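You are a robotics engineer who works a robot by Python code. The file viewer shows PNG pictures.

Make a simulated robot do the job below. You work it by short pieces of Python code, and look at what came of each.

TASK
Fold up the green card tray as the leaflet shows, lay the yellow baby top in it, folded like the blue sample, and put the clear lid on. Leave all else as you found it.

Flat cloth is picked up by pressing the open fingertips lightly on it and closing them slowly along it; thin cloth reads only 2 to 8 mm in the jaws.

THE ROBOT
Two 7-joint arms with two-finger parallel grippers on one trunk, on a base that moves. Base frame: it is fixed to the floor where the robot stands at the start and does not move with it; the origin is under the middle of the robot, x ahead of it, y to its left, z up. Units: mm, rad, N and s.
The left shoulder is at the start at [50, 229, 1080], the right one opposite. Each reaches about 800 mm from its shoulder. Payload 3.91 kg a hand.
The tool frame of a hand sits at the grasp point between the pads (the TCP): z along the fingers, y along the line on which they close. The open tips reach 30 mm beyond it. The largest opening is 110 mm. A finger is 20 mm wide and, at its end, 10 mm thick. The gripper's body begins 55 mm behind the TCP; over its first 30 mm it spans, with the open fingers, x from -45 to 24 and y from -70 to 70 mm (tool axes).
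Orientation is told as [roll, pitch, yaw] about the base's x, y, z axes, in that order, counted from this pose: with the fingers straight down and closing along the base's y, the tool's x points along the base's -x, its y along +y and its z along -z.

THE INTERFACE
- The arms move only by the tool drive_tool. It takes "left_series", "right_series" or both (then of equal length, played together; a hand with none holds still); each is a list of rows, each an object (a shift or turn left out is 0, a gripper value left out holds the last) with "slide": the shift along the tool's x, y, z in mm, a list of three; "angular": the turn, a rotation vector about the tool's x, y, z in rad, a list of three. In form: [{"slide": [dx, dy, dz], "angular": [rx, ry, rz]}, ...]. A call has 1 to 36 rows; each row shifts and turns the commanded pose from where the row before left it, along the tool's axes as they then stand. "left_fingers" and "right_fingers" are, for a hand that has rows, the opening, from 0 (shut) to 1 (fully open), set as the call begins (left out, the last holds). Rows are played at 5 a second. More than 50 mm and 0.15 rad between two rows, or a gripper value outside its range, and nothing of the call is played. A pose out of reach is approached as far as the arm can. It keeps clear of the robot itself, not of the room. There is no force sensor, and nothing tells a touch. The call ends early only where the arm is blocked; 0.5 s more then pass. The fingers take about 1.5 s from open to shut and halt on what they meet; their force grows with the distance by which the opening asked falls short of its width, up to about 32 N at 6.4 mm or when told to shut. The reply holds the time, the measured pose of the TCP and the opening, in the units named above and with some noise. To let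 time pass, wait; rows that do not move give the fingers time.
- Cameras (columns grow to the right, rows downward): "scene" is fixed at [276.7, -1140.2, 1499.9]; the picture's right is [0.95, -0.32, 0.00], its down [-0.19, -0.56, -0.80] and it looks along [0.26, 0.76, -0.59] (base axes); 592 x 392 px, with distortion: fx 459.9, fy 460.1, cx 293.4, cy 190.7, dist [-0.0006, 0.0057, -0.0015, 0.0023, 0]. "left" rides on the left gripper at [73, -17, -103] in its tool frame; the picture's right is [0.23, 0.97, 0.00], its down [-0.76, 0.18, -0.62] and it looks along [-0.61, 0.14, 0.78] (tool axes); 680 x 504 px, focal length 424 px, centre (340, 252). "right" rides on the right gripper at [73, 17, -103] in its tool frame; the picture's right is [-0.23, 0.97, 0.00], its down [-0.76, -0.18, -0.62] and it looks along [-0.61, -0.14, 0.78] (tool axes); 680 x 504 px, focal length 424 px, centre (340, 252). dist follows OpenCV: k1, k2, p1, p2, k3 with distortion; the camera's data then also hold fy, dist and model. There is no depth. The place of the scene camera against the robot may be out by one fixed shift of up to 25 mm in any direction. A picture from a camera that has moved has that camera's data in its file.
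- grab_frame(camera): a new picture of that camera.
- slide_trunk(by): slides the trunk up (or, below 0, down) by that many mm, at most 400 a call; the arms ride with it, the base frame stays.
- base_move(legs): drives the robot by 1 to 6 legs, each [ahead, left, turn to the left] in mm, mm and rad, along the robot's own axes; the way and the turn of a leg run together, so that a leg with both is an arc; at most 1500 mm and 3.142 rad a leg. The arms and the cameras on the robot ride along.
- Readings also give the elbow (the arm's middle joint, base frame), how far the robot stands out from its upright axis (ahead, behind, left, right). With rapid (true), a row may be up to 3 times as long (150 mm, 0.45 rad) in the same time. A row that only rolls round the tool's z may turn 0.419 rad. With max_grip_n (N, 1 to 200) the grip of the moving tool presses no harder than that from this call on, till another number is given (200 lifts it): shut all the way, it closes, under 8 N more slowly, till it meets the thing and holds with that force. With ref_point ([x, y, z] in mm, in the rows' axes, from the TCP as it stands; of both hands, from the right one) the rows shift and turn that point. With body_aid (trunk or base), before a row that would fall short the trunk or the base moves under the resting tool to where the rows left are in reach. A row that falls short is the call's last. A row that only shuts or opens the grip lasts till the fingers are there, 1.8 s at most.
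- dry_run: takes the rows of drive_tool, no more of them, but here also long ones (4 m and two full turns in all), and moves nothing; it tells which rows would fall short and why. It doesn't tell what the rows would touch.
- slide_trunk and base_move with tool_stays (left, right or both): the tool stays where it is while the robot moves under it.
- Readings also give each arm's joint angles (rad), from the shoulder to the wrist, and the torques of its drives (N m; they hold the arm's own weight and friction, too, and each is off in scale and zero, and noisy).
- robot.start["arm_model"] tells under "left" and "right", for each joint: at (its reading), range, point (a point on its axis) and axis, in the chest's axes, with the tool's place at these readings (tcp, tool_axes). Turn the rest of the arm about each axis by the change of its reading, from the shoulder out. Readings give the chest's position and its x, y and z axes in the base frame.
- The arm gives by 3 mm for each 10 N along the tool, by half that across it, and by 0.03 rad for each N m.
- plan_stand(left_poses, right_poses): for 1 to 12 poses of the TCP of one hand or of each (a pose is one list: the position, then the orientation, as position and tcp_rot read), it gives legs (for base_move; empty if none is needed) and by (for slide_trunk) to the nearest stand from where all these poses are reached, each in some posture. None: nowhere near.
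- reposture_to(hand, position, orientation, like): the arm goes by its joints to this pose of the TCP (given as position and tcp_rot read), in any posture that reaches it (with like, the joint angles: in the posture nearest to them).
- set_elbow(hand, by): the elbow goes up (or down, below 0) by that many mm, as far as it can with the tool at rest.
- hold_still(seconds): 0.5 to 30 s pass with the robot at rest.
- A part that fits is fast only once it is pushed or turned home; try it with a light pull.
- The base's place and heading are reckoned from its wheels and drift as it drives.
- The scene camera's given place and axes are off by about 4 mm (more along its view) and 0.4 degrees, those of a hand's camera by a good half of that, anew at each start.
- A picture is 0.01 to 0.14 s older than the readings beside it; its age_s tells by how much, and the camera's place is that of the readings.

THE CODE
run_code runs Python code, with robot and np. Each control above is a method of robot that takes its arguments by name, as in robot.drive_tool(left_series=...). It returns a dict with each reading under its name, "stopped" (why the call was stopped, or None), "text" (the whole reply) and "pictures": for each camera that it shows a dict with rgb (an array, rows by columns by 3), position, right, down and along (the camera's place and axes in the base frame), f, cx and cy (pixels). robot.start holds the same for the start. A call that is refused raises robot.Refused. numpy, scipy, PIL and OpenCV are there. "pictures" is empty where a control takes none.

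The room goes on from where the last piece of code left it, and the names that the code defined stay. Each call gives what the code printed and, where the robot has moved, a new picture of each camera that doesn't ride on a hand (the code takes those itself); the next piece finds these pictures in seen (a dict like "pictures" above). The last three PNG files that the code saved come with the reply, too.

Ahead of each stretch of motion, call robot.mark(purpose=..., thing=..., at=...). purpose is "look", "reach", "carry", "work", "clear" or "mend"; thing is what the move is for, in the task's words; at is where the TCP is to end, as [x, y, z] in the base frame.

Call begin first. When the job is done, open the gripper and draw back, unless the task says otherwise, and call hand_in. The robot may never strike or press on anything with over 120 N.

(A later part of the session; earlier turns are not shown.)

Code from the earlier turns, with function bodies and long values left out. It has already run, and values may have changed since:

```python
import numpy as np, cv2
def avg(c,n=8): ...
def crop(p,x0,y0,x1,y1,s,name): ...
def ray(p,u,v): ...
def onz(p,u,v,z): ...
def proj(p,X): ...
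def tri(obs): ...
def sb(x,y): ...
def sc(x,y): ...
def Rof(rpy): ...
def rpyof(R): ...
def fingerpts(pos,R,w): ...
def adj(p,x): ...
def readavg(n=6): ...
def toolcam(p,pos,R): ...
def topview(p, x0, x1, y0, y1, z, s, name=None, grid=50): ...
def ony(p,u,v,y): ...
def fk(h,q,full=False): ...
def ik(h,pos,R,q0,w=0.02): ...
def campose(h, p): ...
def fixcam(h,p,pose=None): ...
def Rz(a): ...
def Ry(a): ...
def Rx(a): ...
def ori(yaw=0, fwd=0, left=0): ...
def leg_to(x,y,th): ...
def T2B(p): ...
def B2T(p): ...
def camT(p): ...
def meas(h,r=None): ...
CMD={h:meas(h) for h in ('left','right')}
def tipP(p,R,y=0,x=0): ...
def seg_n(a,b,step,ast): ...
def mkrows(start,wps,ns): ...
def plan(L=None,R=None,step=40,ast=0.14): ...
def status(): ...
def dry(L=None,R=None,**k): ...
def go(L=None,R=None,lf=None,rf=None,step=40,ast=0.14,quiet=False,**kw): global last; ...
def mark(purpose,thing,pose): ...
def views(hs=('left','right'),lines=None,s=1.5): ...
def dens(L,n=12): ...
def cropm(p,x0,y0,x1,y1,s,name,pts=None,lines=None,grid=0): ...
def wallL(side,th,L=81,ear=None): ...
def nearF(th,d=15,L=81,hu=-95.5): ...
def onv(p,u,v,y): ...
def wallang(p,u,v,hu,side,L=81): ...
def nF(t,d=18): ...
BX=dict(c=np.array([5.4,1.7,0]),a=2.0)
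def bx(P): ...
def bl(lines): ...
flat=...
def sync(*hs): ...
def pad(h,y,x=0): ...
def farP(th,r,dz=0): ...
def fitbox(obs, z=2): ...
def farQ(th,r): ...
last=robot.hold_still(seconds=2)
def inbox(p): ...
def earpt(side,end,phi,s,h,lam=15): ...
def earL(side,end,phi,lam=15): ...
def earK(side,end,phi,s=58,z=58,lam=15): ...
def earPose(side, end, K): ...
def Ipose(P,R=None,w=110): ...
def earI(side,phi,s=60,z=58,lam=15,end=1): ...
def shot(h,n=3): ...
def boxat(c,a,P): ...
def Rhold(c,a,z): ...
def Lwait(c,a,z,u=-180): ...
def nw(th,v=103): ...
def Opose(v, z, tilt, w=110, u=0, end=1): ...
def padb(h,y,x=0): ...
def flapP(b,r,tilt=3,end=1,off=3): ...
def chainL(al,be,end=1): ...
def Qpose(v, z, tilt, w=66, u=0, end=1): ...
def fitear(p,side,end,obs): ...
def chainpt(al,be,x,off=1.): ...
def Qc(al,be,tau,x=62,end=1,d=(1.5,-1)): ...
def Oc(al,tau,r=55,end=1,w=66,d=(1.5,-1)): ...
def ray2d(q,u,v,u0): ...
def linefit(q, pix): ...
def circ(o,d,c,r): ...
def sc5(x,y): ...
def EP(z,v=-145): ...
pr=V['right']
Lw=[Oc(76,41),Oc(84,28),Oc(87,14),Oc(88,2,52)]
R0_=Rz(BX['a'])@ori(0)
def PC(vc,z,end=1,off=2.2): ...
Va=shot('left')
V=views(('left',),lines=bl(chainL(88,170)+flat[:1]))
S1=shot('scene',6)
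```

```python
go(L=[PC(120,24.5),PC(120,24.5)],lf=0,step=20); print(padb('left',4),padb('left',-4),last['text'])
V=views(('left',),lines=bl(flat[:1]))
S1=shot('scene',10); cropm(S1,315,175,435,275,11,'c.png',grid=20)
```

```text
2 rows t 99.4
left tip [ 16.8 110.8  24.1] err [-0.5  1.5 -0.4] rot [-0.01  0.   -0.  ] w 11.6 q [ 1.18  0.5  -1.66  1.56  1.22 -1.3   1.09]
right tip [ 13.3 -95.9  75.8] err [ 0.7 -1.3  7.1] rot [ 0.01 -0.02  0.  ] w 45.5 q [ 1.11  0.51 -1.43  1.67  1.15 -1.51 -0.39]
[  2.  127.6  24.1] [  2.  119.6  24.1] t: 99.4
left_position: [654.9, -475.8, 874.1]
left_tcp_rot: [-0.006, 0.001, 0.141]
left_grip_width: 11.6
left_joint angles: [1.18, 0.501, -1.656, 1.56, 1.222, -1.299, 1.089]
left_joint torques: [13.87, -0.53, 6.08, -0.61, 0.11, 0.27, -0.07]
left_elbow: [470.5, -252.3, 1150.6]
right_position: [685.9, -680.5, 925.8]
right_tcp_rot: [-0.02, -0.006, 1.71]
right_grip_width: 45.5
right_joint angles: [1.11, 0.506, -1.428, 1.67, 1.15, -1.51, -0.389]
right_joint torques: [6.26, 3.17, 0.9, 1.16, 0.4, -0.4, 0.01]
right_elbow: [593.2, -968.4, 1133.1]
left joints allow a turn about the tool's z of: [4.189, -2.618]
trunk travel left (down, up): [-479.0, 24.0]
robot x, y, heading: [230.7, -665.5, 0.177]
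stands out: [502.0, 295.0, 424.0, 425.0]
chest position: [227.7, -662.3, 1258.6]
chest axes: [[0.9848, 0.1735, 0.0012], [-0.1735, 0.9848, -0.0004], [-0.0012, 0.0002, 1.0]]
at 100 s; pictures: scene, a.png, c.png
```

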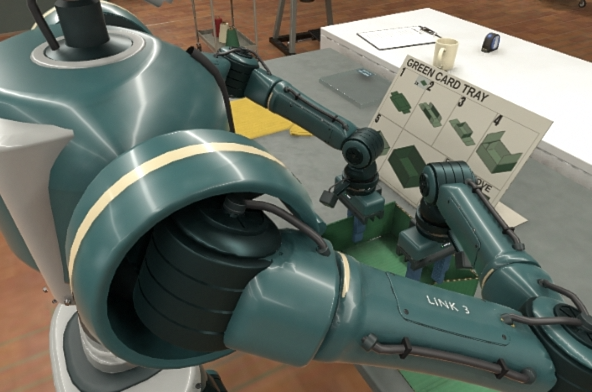

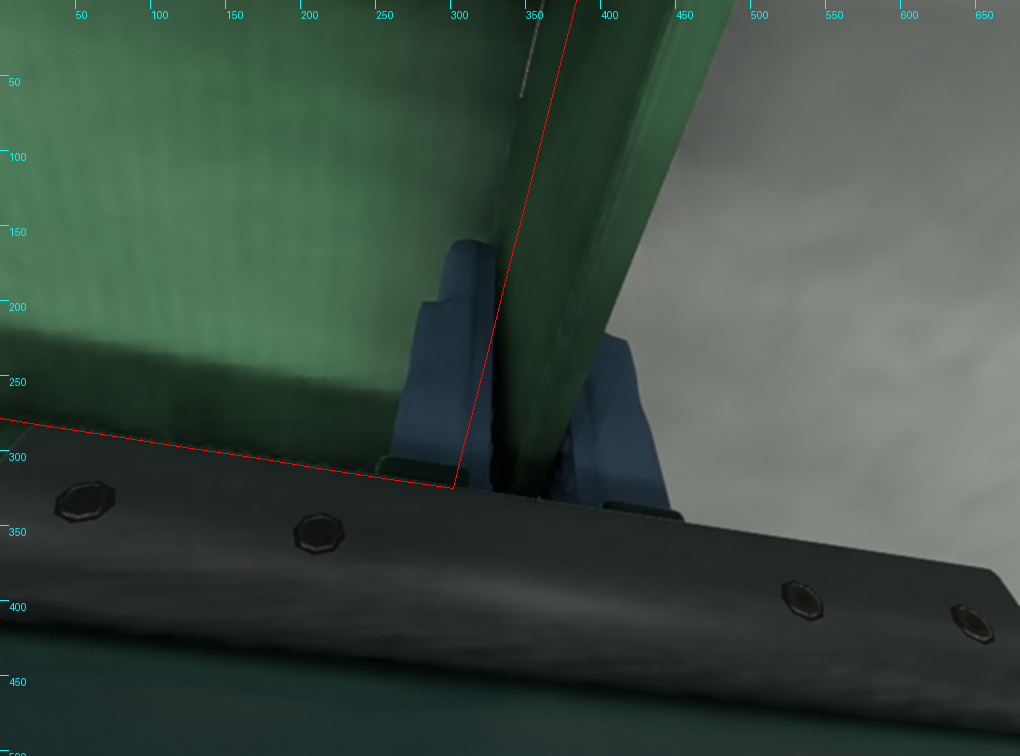

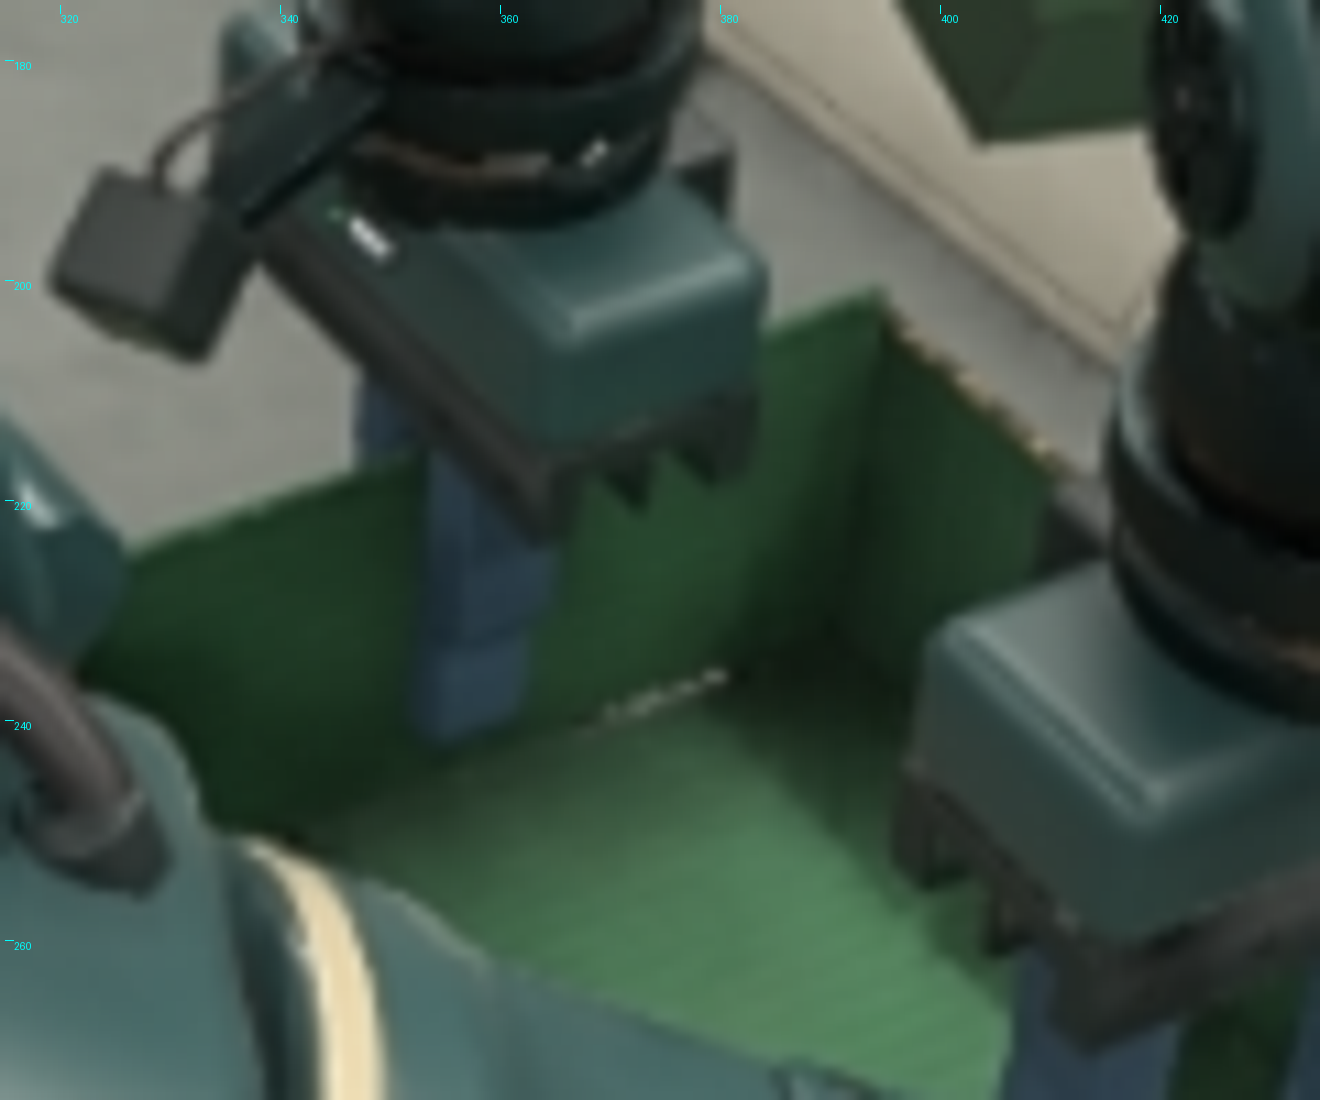

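```python
p=shot('left',8); q=inbox(p)
g=dict(p); g['rgb']=(255*np.clip(p['rgb']/110.,0,1)**0.7).astype(np.uint8)
cropm(g,290,0,510,240,5,'a.png',grid=10)
print('tab',onz(q,362,0,2),onz(q,347,65,2),'top outer',onz(q,490,0,85),onz(q,403,221,85),'top inner',onz(q,443,0,86),onz(q,378,200,86))
pr=shot('right'); old=dict(BX)
cropm(pr,0,0,680,504,1.5,'b.png',lines=bl(flat[:1]),grid=50)
```

```text
tab [-55.66 116.47   2.  ] [-35.98 116.31   2.  ] top outer [-69.92 127.93  85.  ] [-31.03 127.63  85.  ] top inner [-68.55 121.19  86.  ] [-35.18 121.25  86.  ]
at 100 s; pictures: a.png, b.png
```

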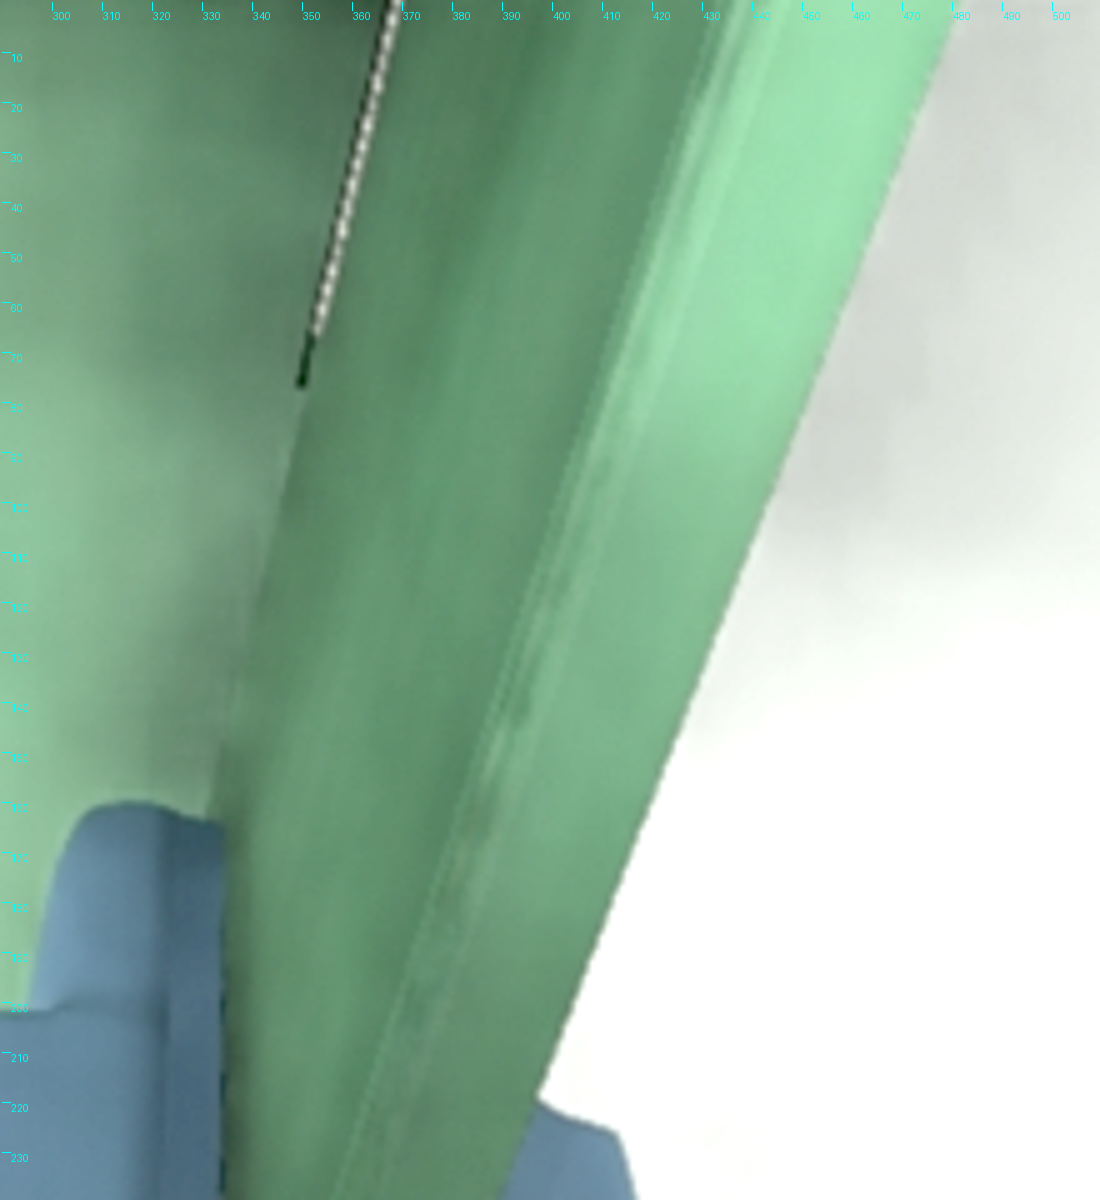

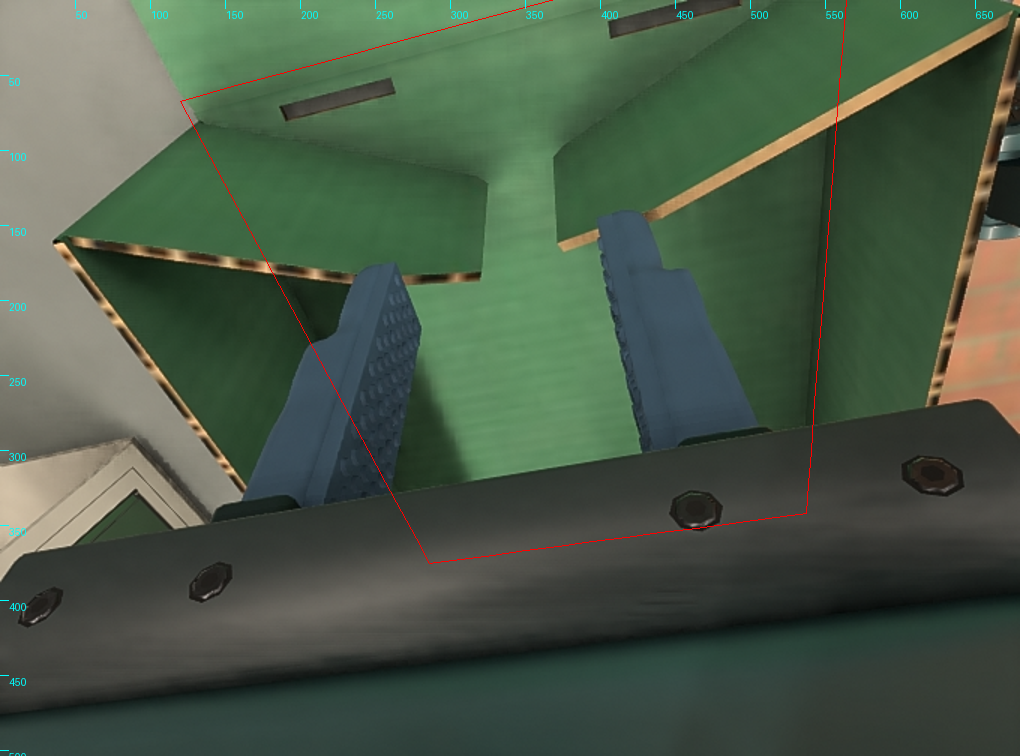

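```python
BX['c']=BX['c']+[0,2.8,0]
mark('work','left inner wall of the green card tray',PC(120,9))
go(L=[PC(120,22),PC(120,9)],lf=0,step=4,max_grip_n=14); print(last['left_joint torques'])
p=shot('left',8); q=inbox(p)
def gam(p,top=110.):
    g=dict(p); g['rgb']=(255*np.clip(p['rgb']/top,0,1)**0.7).astype(np.uint8); return g
cropm(gam(p),290,0,530,240,5,'a.png',grid=10)
S2=shot('scene',10); cropm(S2,315,175,435,275,11,'c.png',grid=20)
```

```text
5 rows t 101.6
left tip [ 16.4 111.2  19.2] err [-1.1 -1.1 10.2] rot [ 0.   -0.01 -0.  ] w 9.0 q [ 1.17  0.5  -1.66  1.54  1.21 -1.29  1.08]
right tip [ 13.3 -96.   75.8] err [ 0.6 -1.4  7.1] rot [ 0.01 -0.02  0.  ] w 45.6 q [ 1.11  0.51 -1.43  1.67  1.15 -1.51 -0.39]
[7.49, -0.39, 1.65, -2.89, -0.41, 1.27, 0.03]
at 102 s; pictures: scene, a.png, c.png
```

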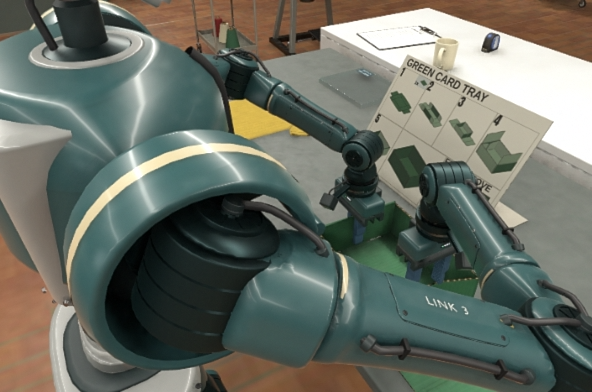

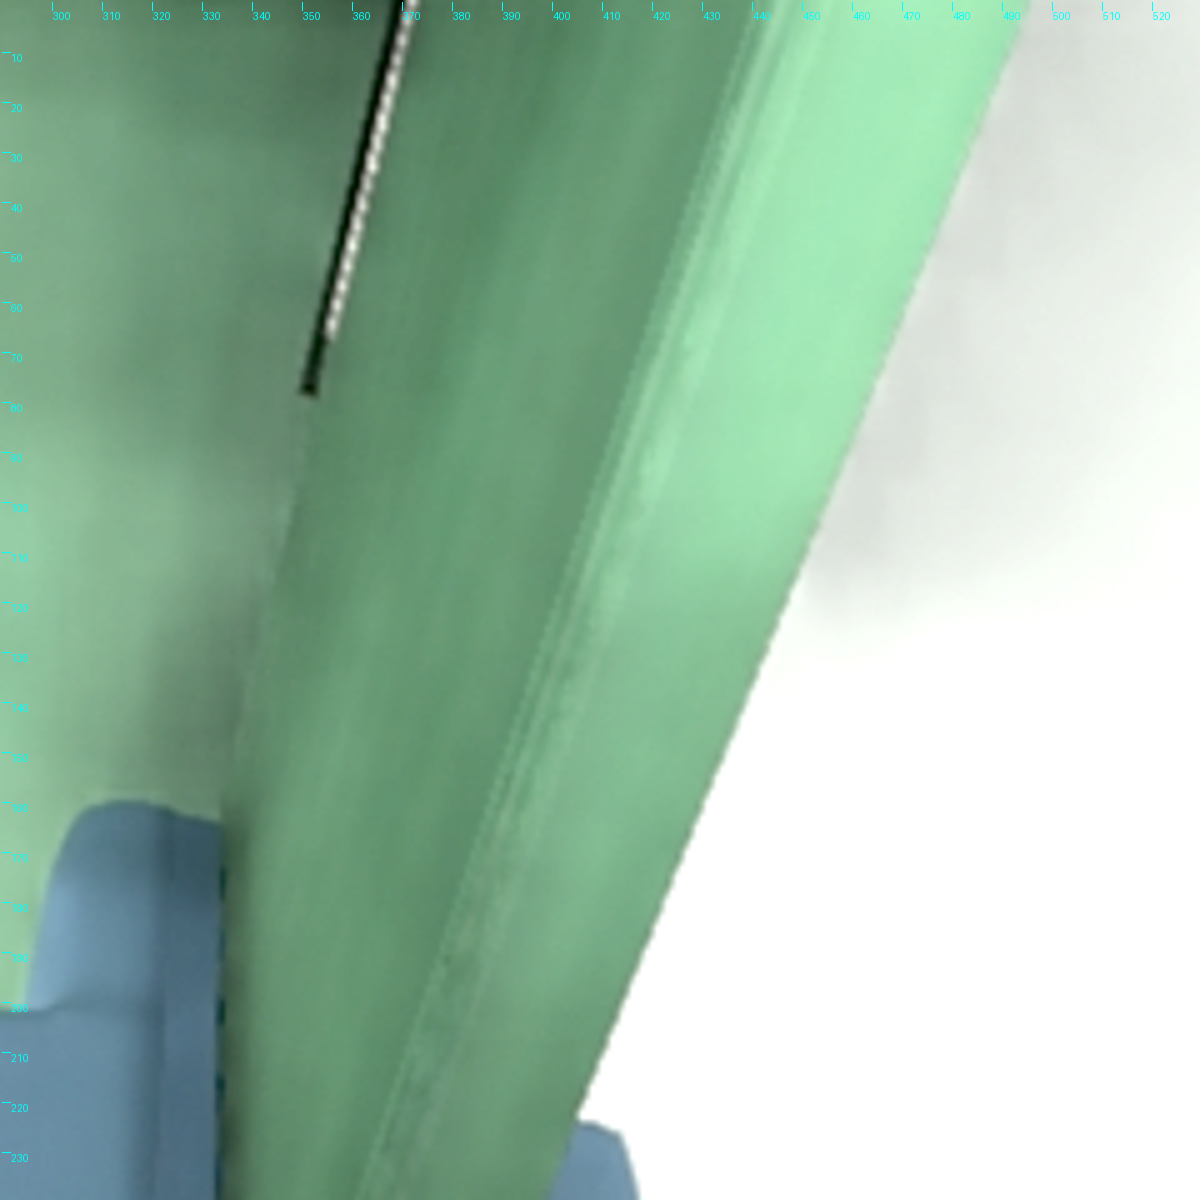

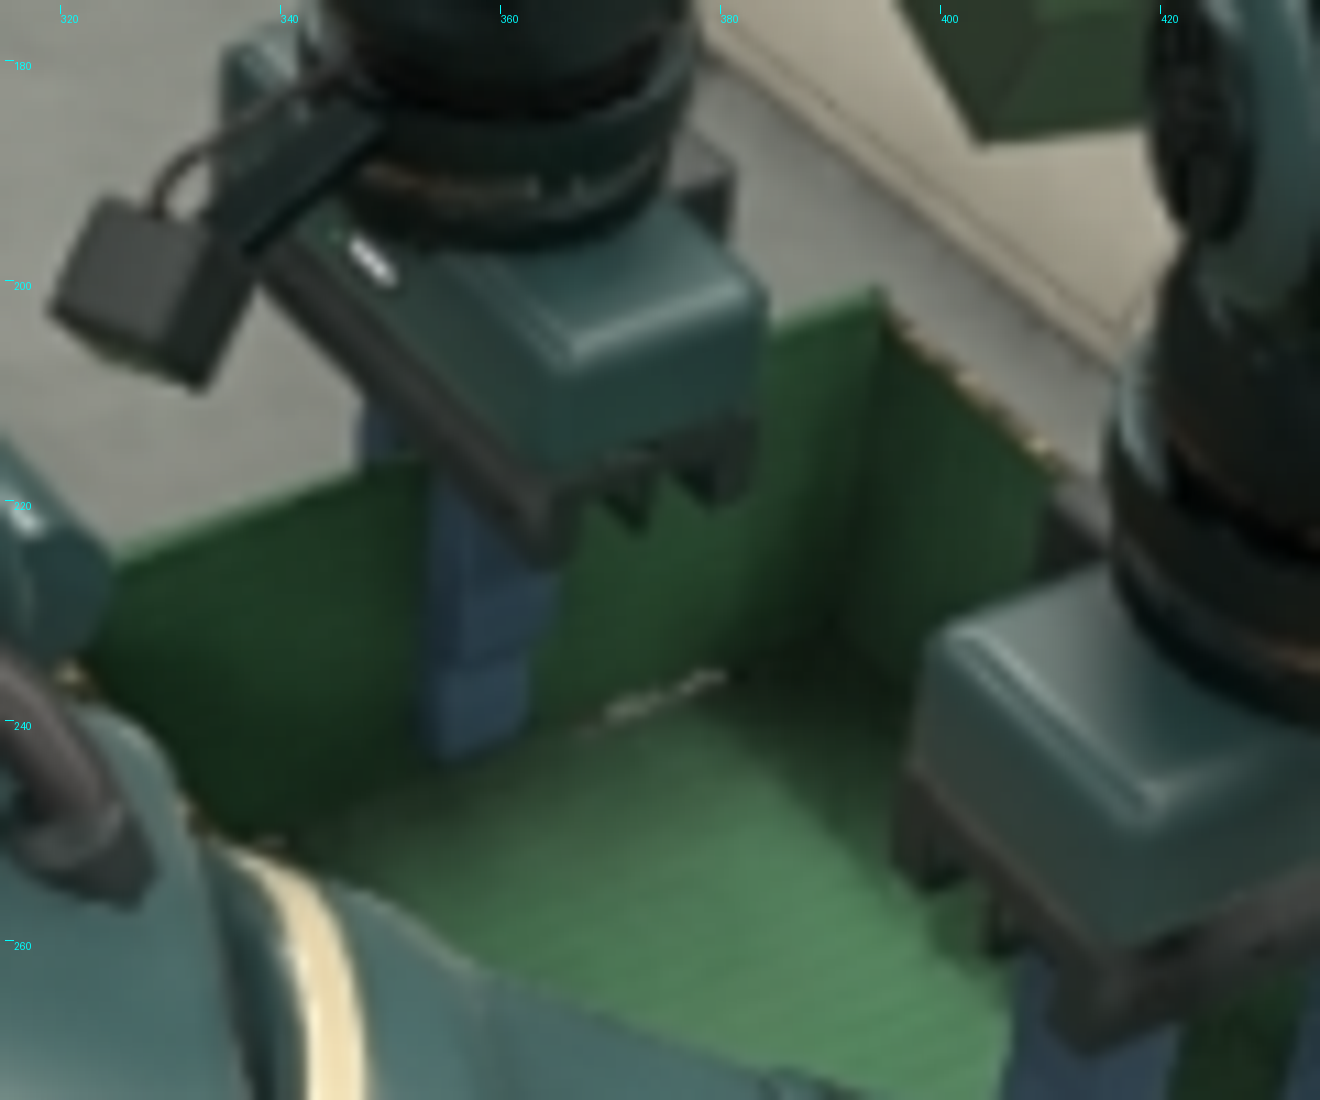

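```python
mark('clear','left inner wall of the green card tray',PC(119,24))
go(L=[PC(120,18)],step=10,quiet=True)
go(L=[PC(120,22)],lf=30,step=10,max_grip_n=200)
p=shot('left',8); q=inbox(p)
cropm(gam(p),250,0,530,280,4,'a.png',grid=10)
S2=shot('scene',10); cropm(S2,315,175,435,275,11,'c.png',grid=20)
```

```text
1 rows t 102.9
left tip [ 15.1 110.3  22.2] err [-2.3 -1.8  0.2] rot [-0. -0. -0.] w 29.8 q [ 1.17  0.5  -1.65  1.56  1.21 -1.3   1.09]
right tip [ 13.  -96.2  75.9] err [ 0.4 -1.6  7.2] rot [ 0.01 -0.02  0.  ] w 46.1 q [ 1.11  0.51 -1.43  1.67  1.15 -1.51 -0.39]
at 103 s; pictures: scene, a.png, c.png
```

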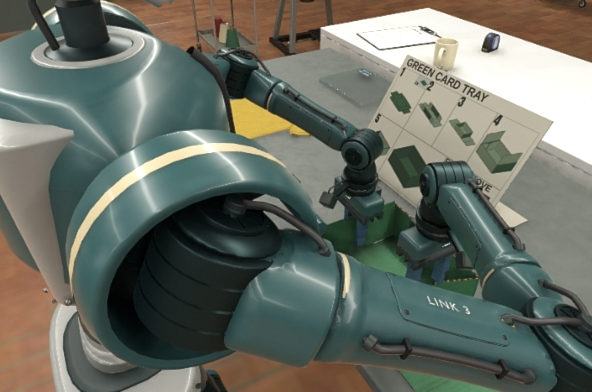

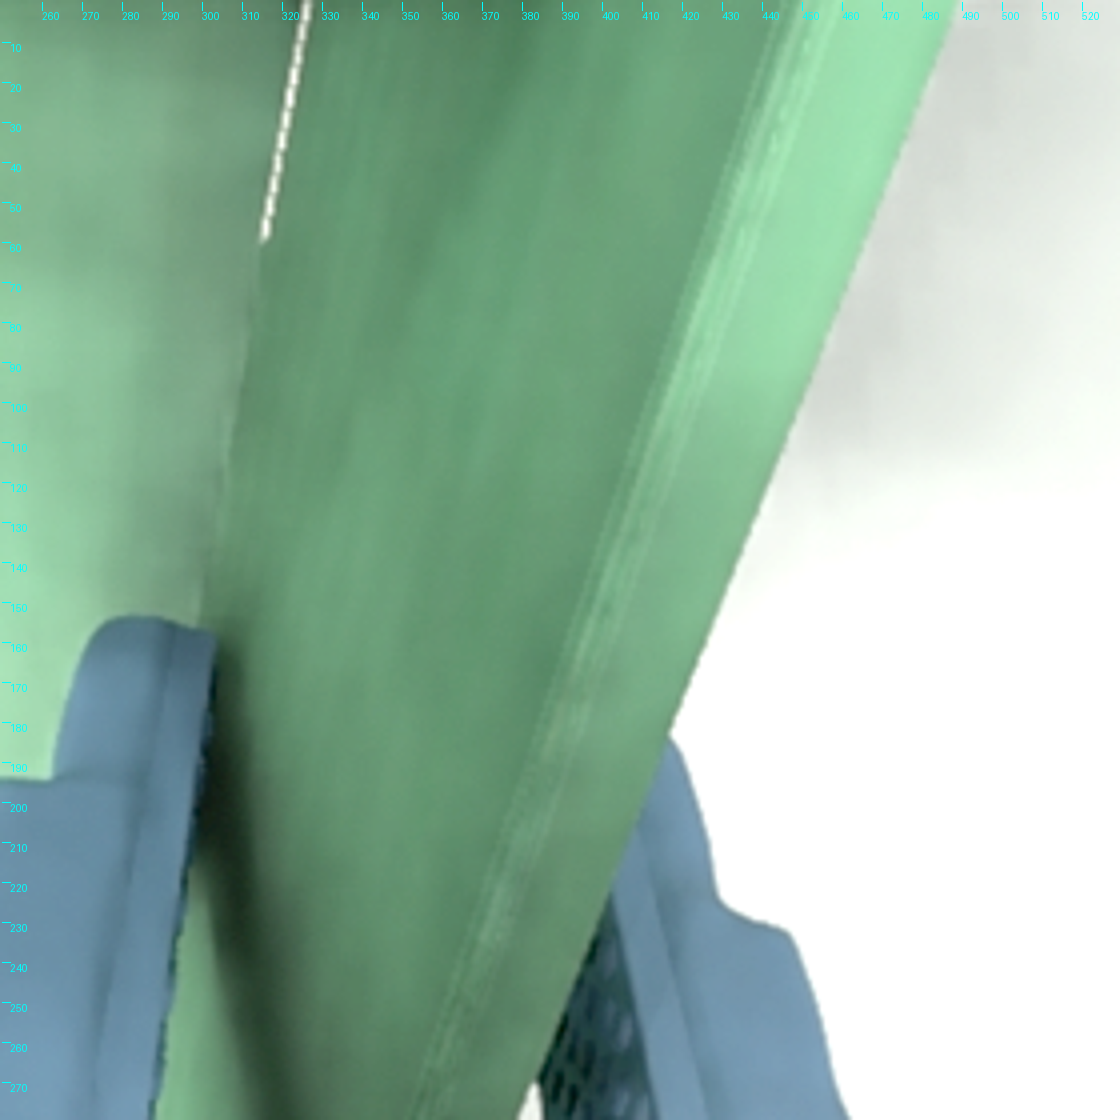

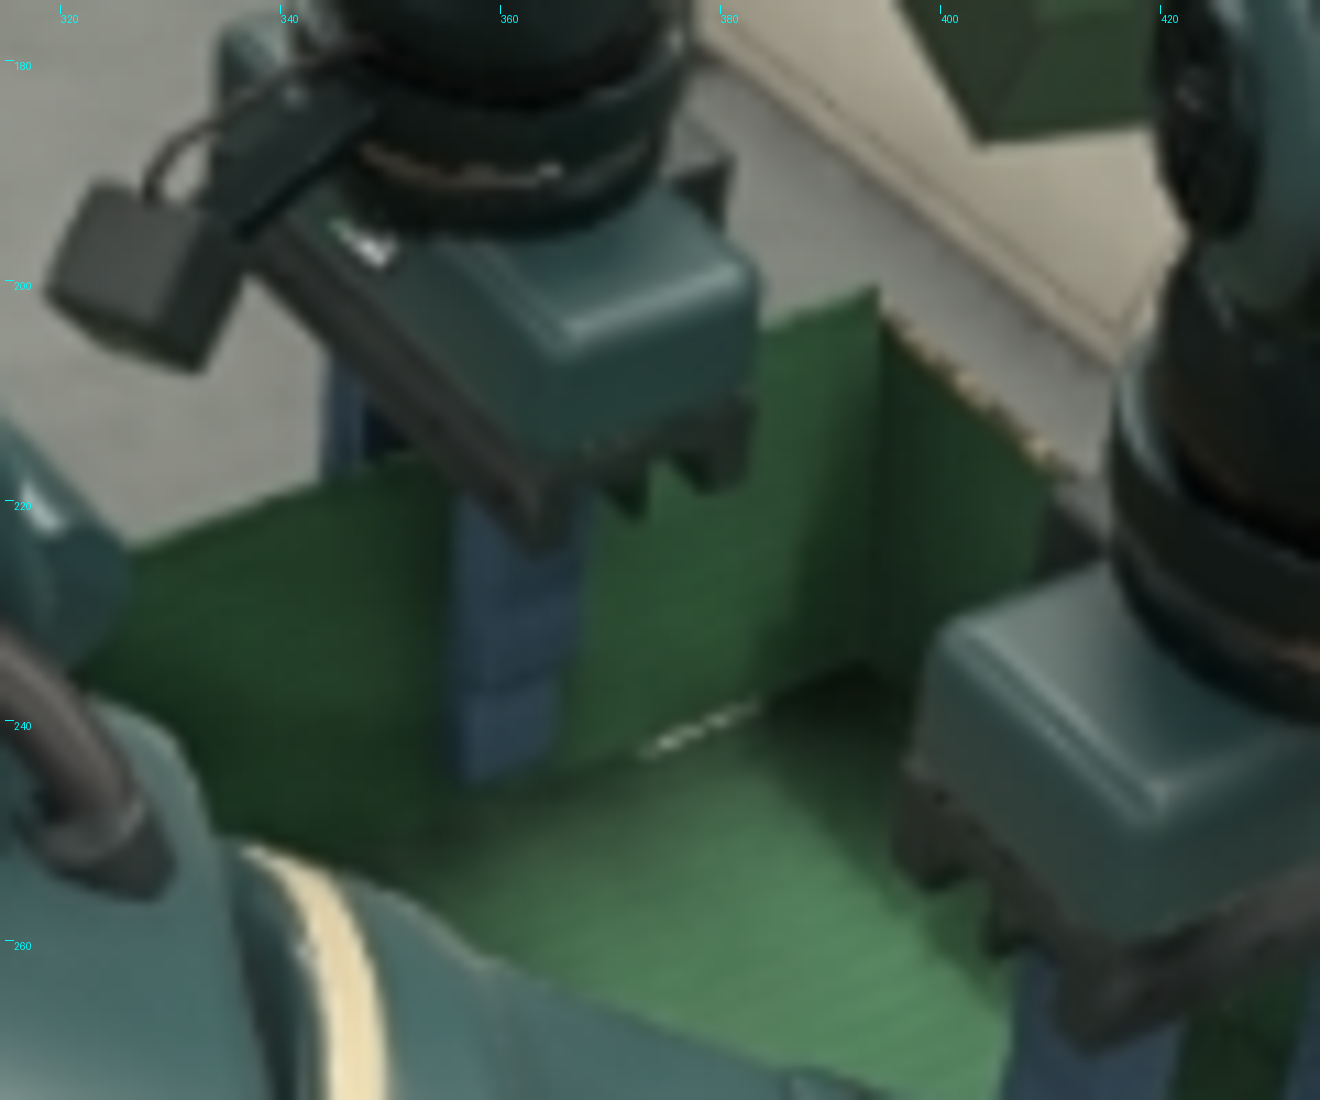

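```python
Rp_=Rz(BX['a'])@ori(0,22)
def PP(z,vc=120,u=20,end=1): return tipP(bx([u,end*(vc+2),z]),Rp_)
mark('work','left inner wall of the green card tray',PP(3))
go(L=[PP(25)],R=[(CMD['right'][0]+[0,0,4.5],CMD['right'][1])],lf=18,rf=51,step=10,quiet=True)
go(L=[PP(25),PP(25),PP(25)],lf=0,max_grip_n=10); print(padb('left',0))
go(L=[PP(2)],step=5); print(last['left_joint torques'])
p=shot('left',8); q=inbox(p)
cropm(gam(p),250,0,560,300,4,'a.png',grid=10)
S2=shot('scene',10); cropm(S2,295,165,435,275,9,'c.png',grid=20)
```

```text
3 rows t 105.3
left tip [ 32.6 110.3  24.2] err [-2.1 -1.1 -0.8] rot [-0.01  0.   -0.  ] w 10.8 q [ 1.14  0.58 -1.74  1.79  0.72 -1.18  1.41]
right tip [ 12.9 -95.5  76.9] err [ 0.7 -0.8  3.7] rot [ 0.   -0.01  0.  ] w 50.1 q [ 1.11  0.5  -1.43  1.66  1.16 -1.52 -0.39]
[ 17.8 120.7  24.2]
5 rows t 106.6
left tip [ 35.6 110.   16.5] err [ 0.5 -1.4 14.4] rot [-0.   -0.01 -0.01] w 9.3 q [ 1.12  0.57 -1.74  1.76  0.7  -1.17  1.4 ]
right tip [ 12.1 -96.9  77.4] err [-0.3 -2.2  4.2] rot [ 0.   -0.01  0.  ] w 50.4 q [ 1.11  0.5  -1.43  1.66  1.16 -1.52 -0.4 ]
[1.19, -1.71, -0.93, -3.2, 1.17, 1.48, -0.06]
at 107 s; pictures: scene, a.png, c.png
```

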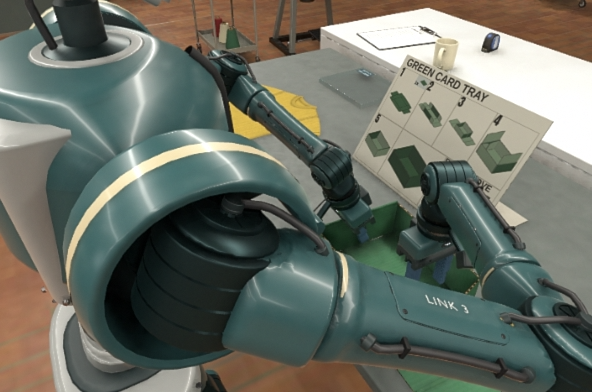

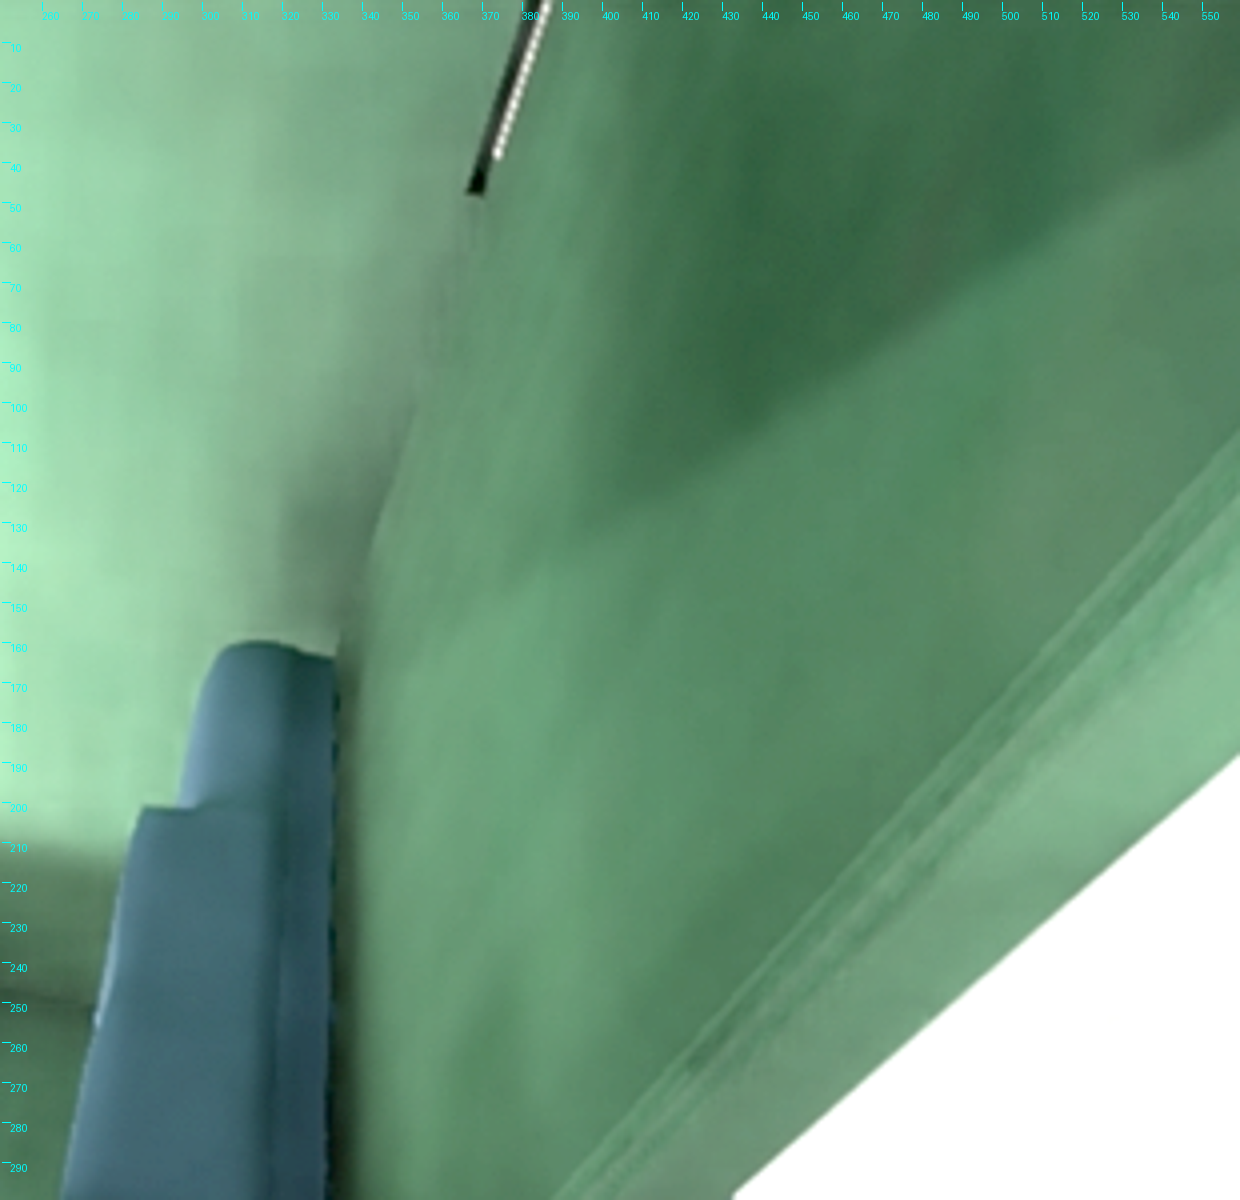

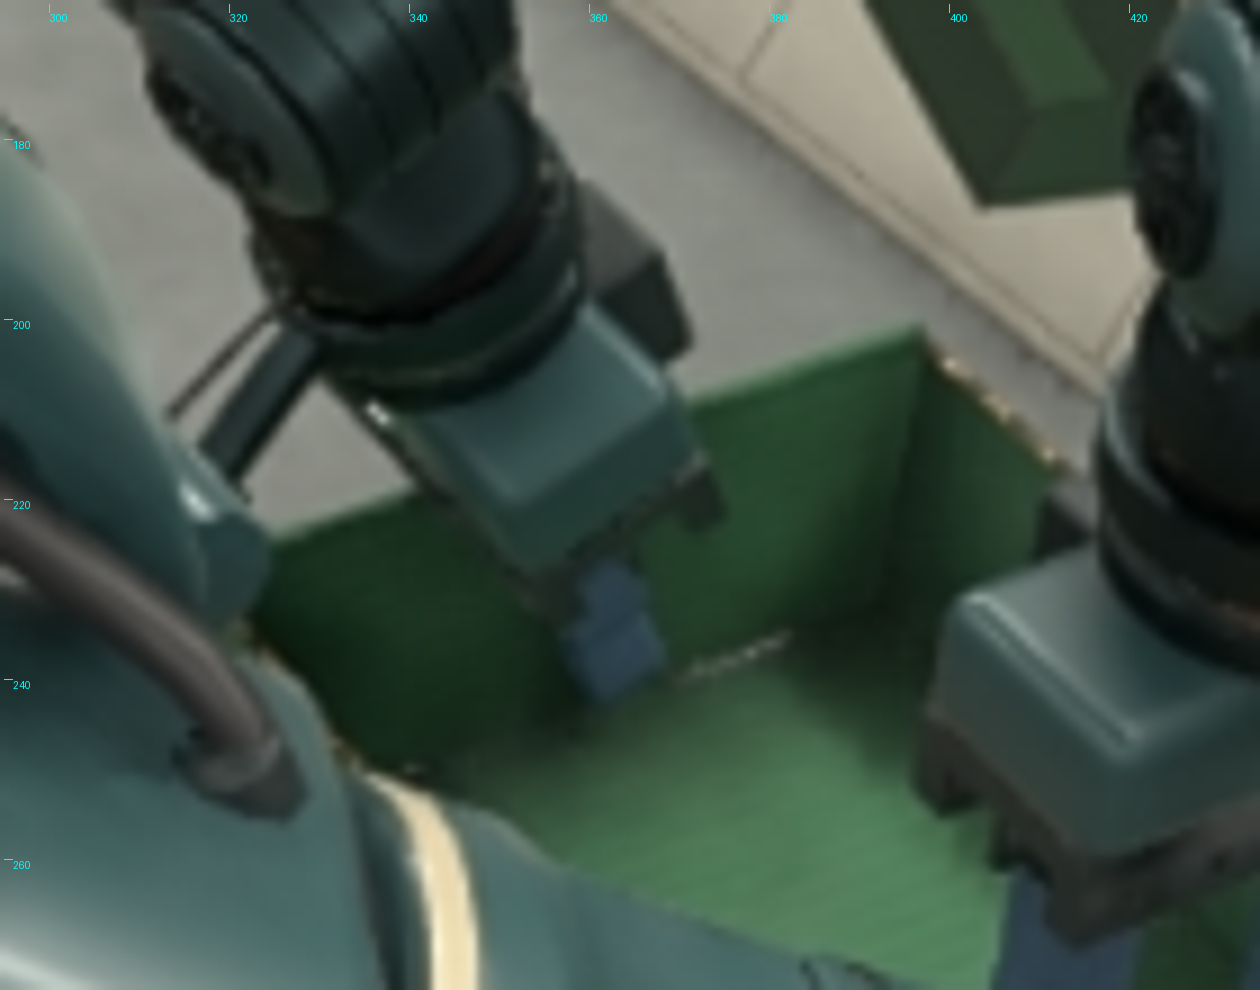

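```python
go(L=[PP(2),PP(2)],lf=18,max_grip_n=200); print(last['left_joint torques'])
p=shot('left',6); cropm(gam(p),250,0,560,300,3,'b.png',grid=10)
mark('clear','left inner wall of the green card tray',PP(26))
go(L=[PP(26)],step=8)
p=shot('left',6); cropm(gam(p),250,0,560,300,3,'a.png',grid=10)
S2=shot('scene',10); cropm(S2,295,165,435,275,9,'c.png',grid=20)
```

```text
2 rows t 107.6
left tip [ 32.9 109.7  14.6] err [-1.4 -1.5 12.8] rot [-0.01  0.02 -0.01] w 18.1 q [ 1.12  0.57 -1.73  1.75  0.73 -1.16  1.39]
right tip [ 12.  -96.9  77.3] err [-0.2 -2.2  4.1] rot [ 0.   -0.01  0.  ] w 50.5 q [ 1.11  0.5  -1.43  1.66  1.16 -1.52 -0.4 ]
[4.54, -0.35, 0.43, -2.01, 0.23, 1.16, -0.03]
3 rows t 108.7
left tip [ 32.9 110.8  26.3] err [-1.9 -0.7  0.3] rot [-0. -0.  0.] w 18.7 q [ 1.15  0.58 -1.74  1.79  0.73 -1.19  1.42]
right tip [ 12.1 -95.6  74.3] err [ 0.1 -0.9  1.1] rot [ 0.  0. -0.] w 50.9 q [ 1.11  0.5  -1.43  1.66  1.17 -1.52 -0.4 ]
at 109 s; pictures: scene, b.png, a.png, c.png
```

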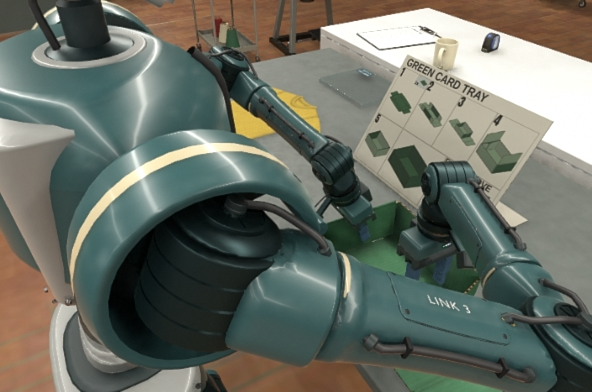

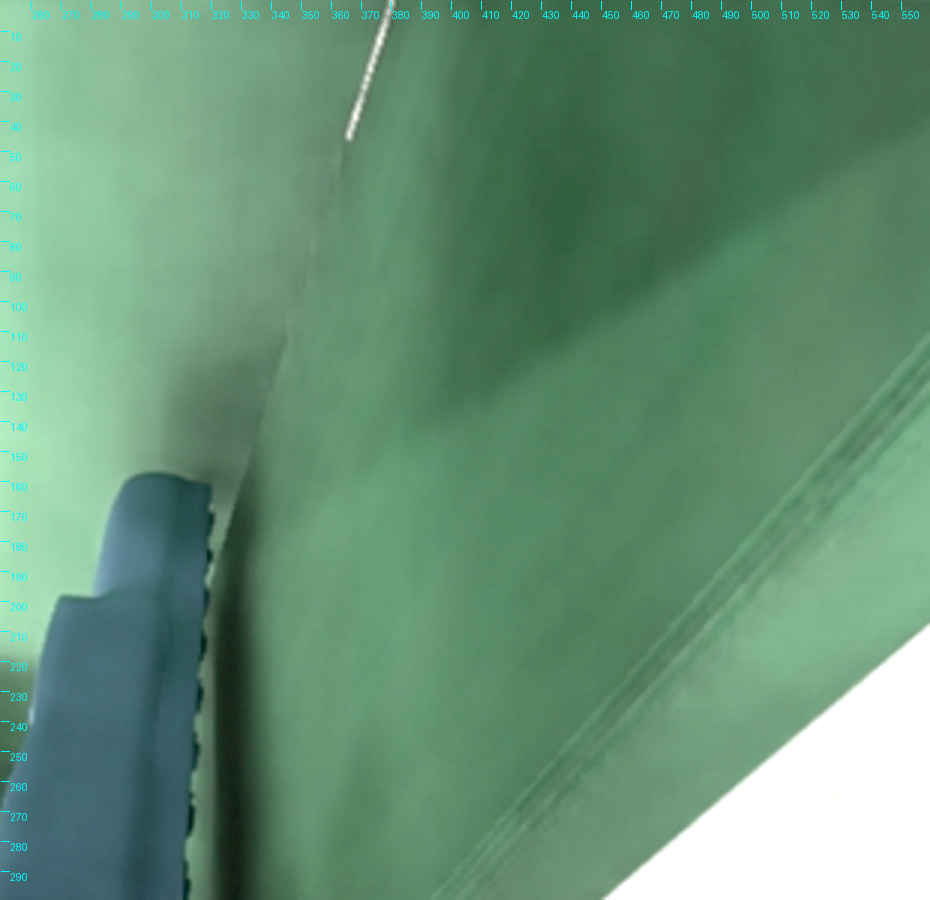

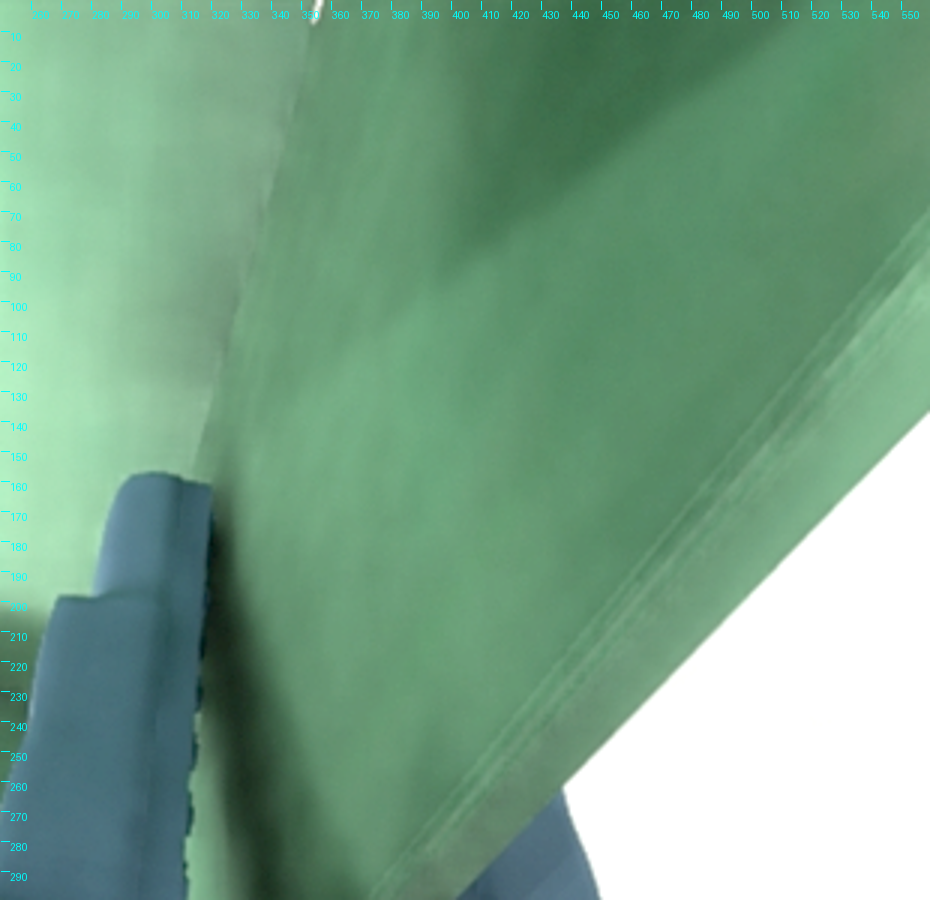

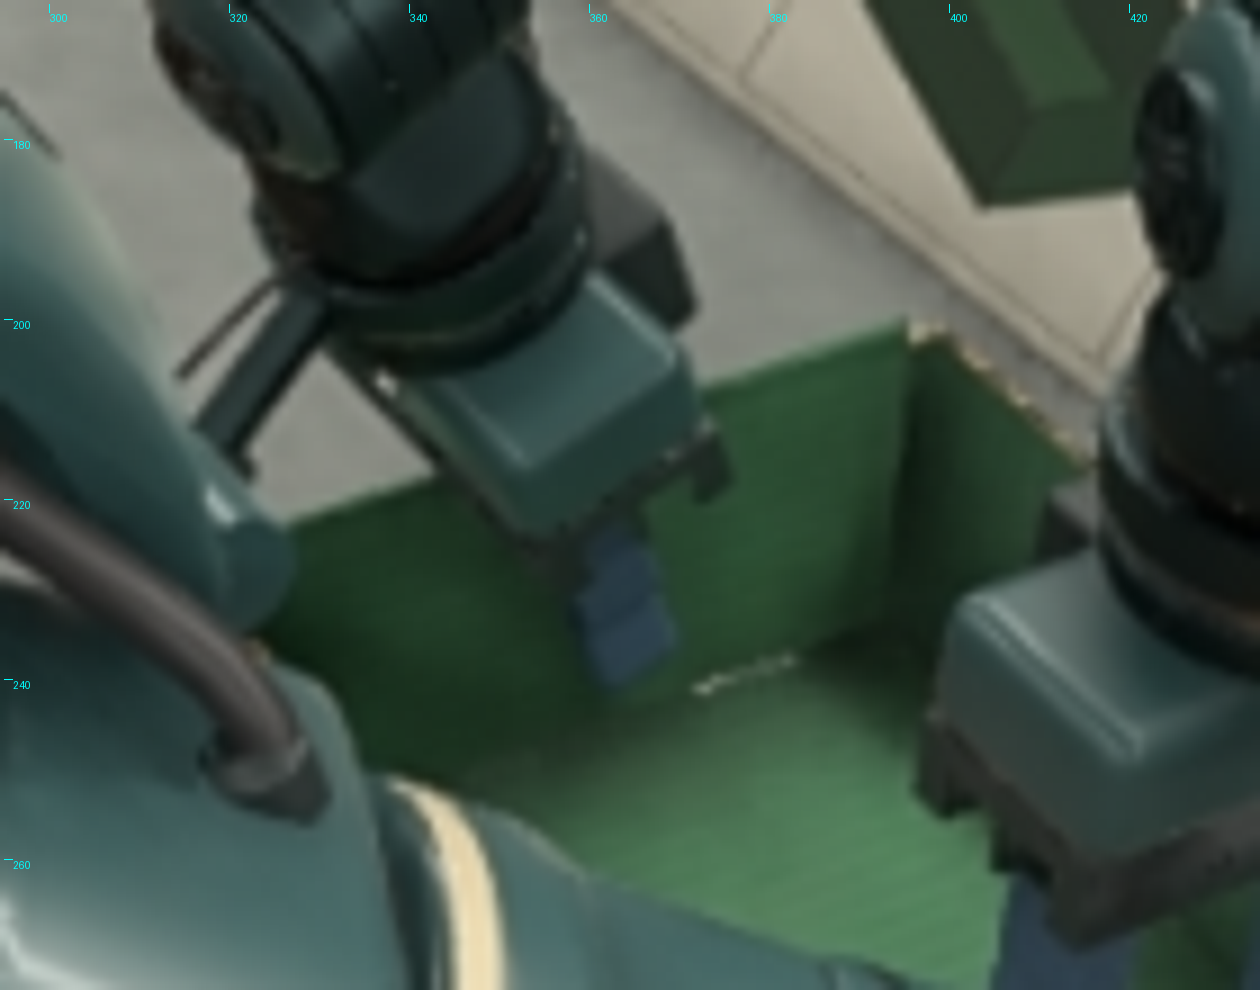

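```python
V=views(('right','left'),lines=bl(flat[:1]))
cropm(S2,380,190,510,320,8,'c.png',grid=20)
```

```text
at 109 s; pictures: a.png, b.png, c.png
```

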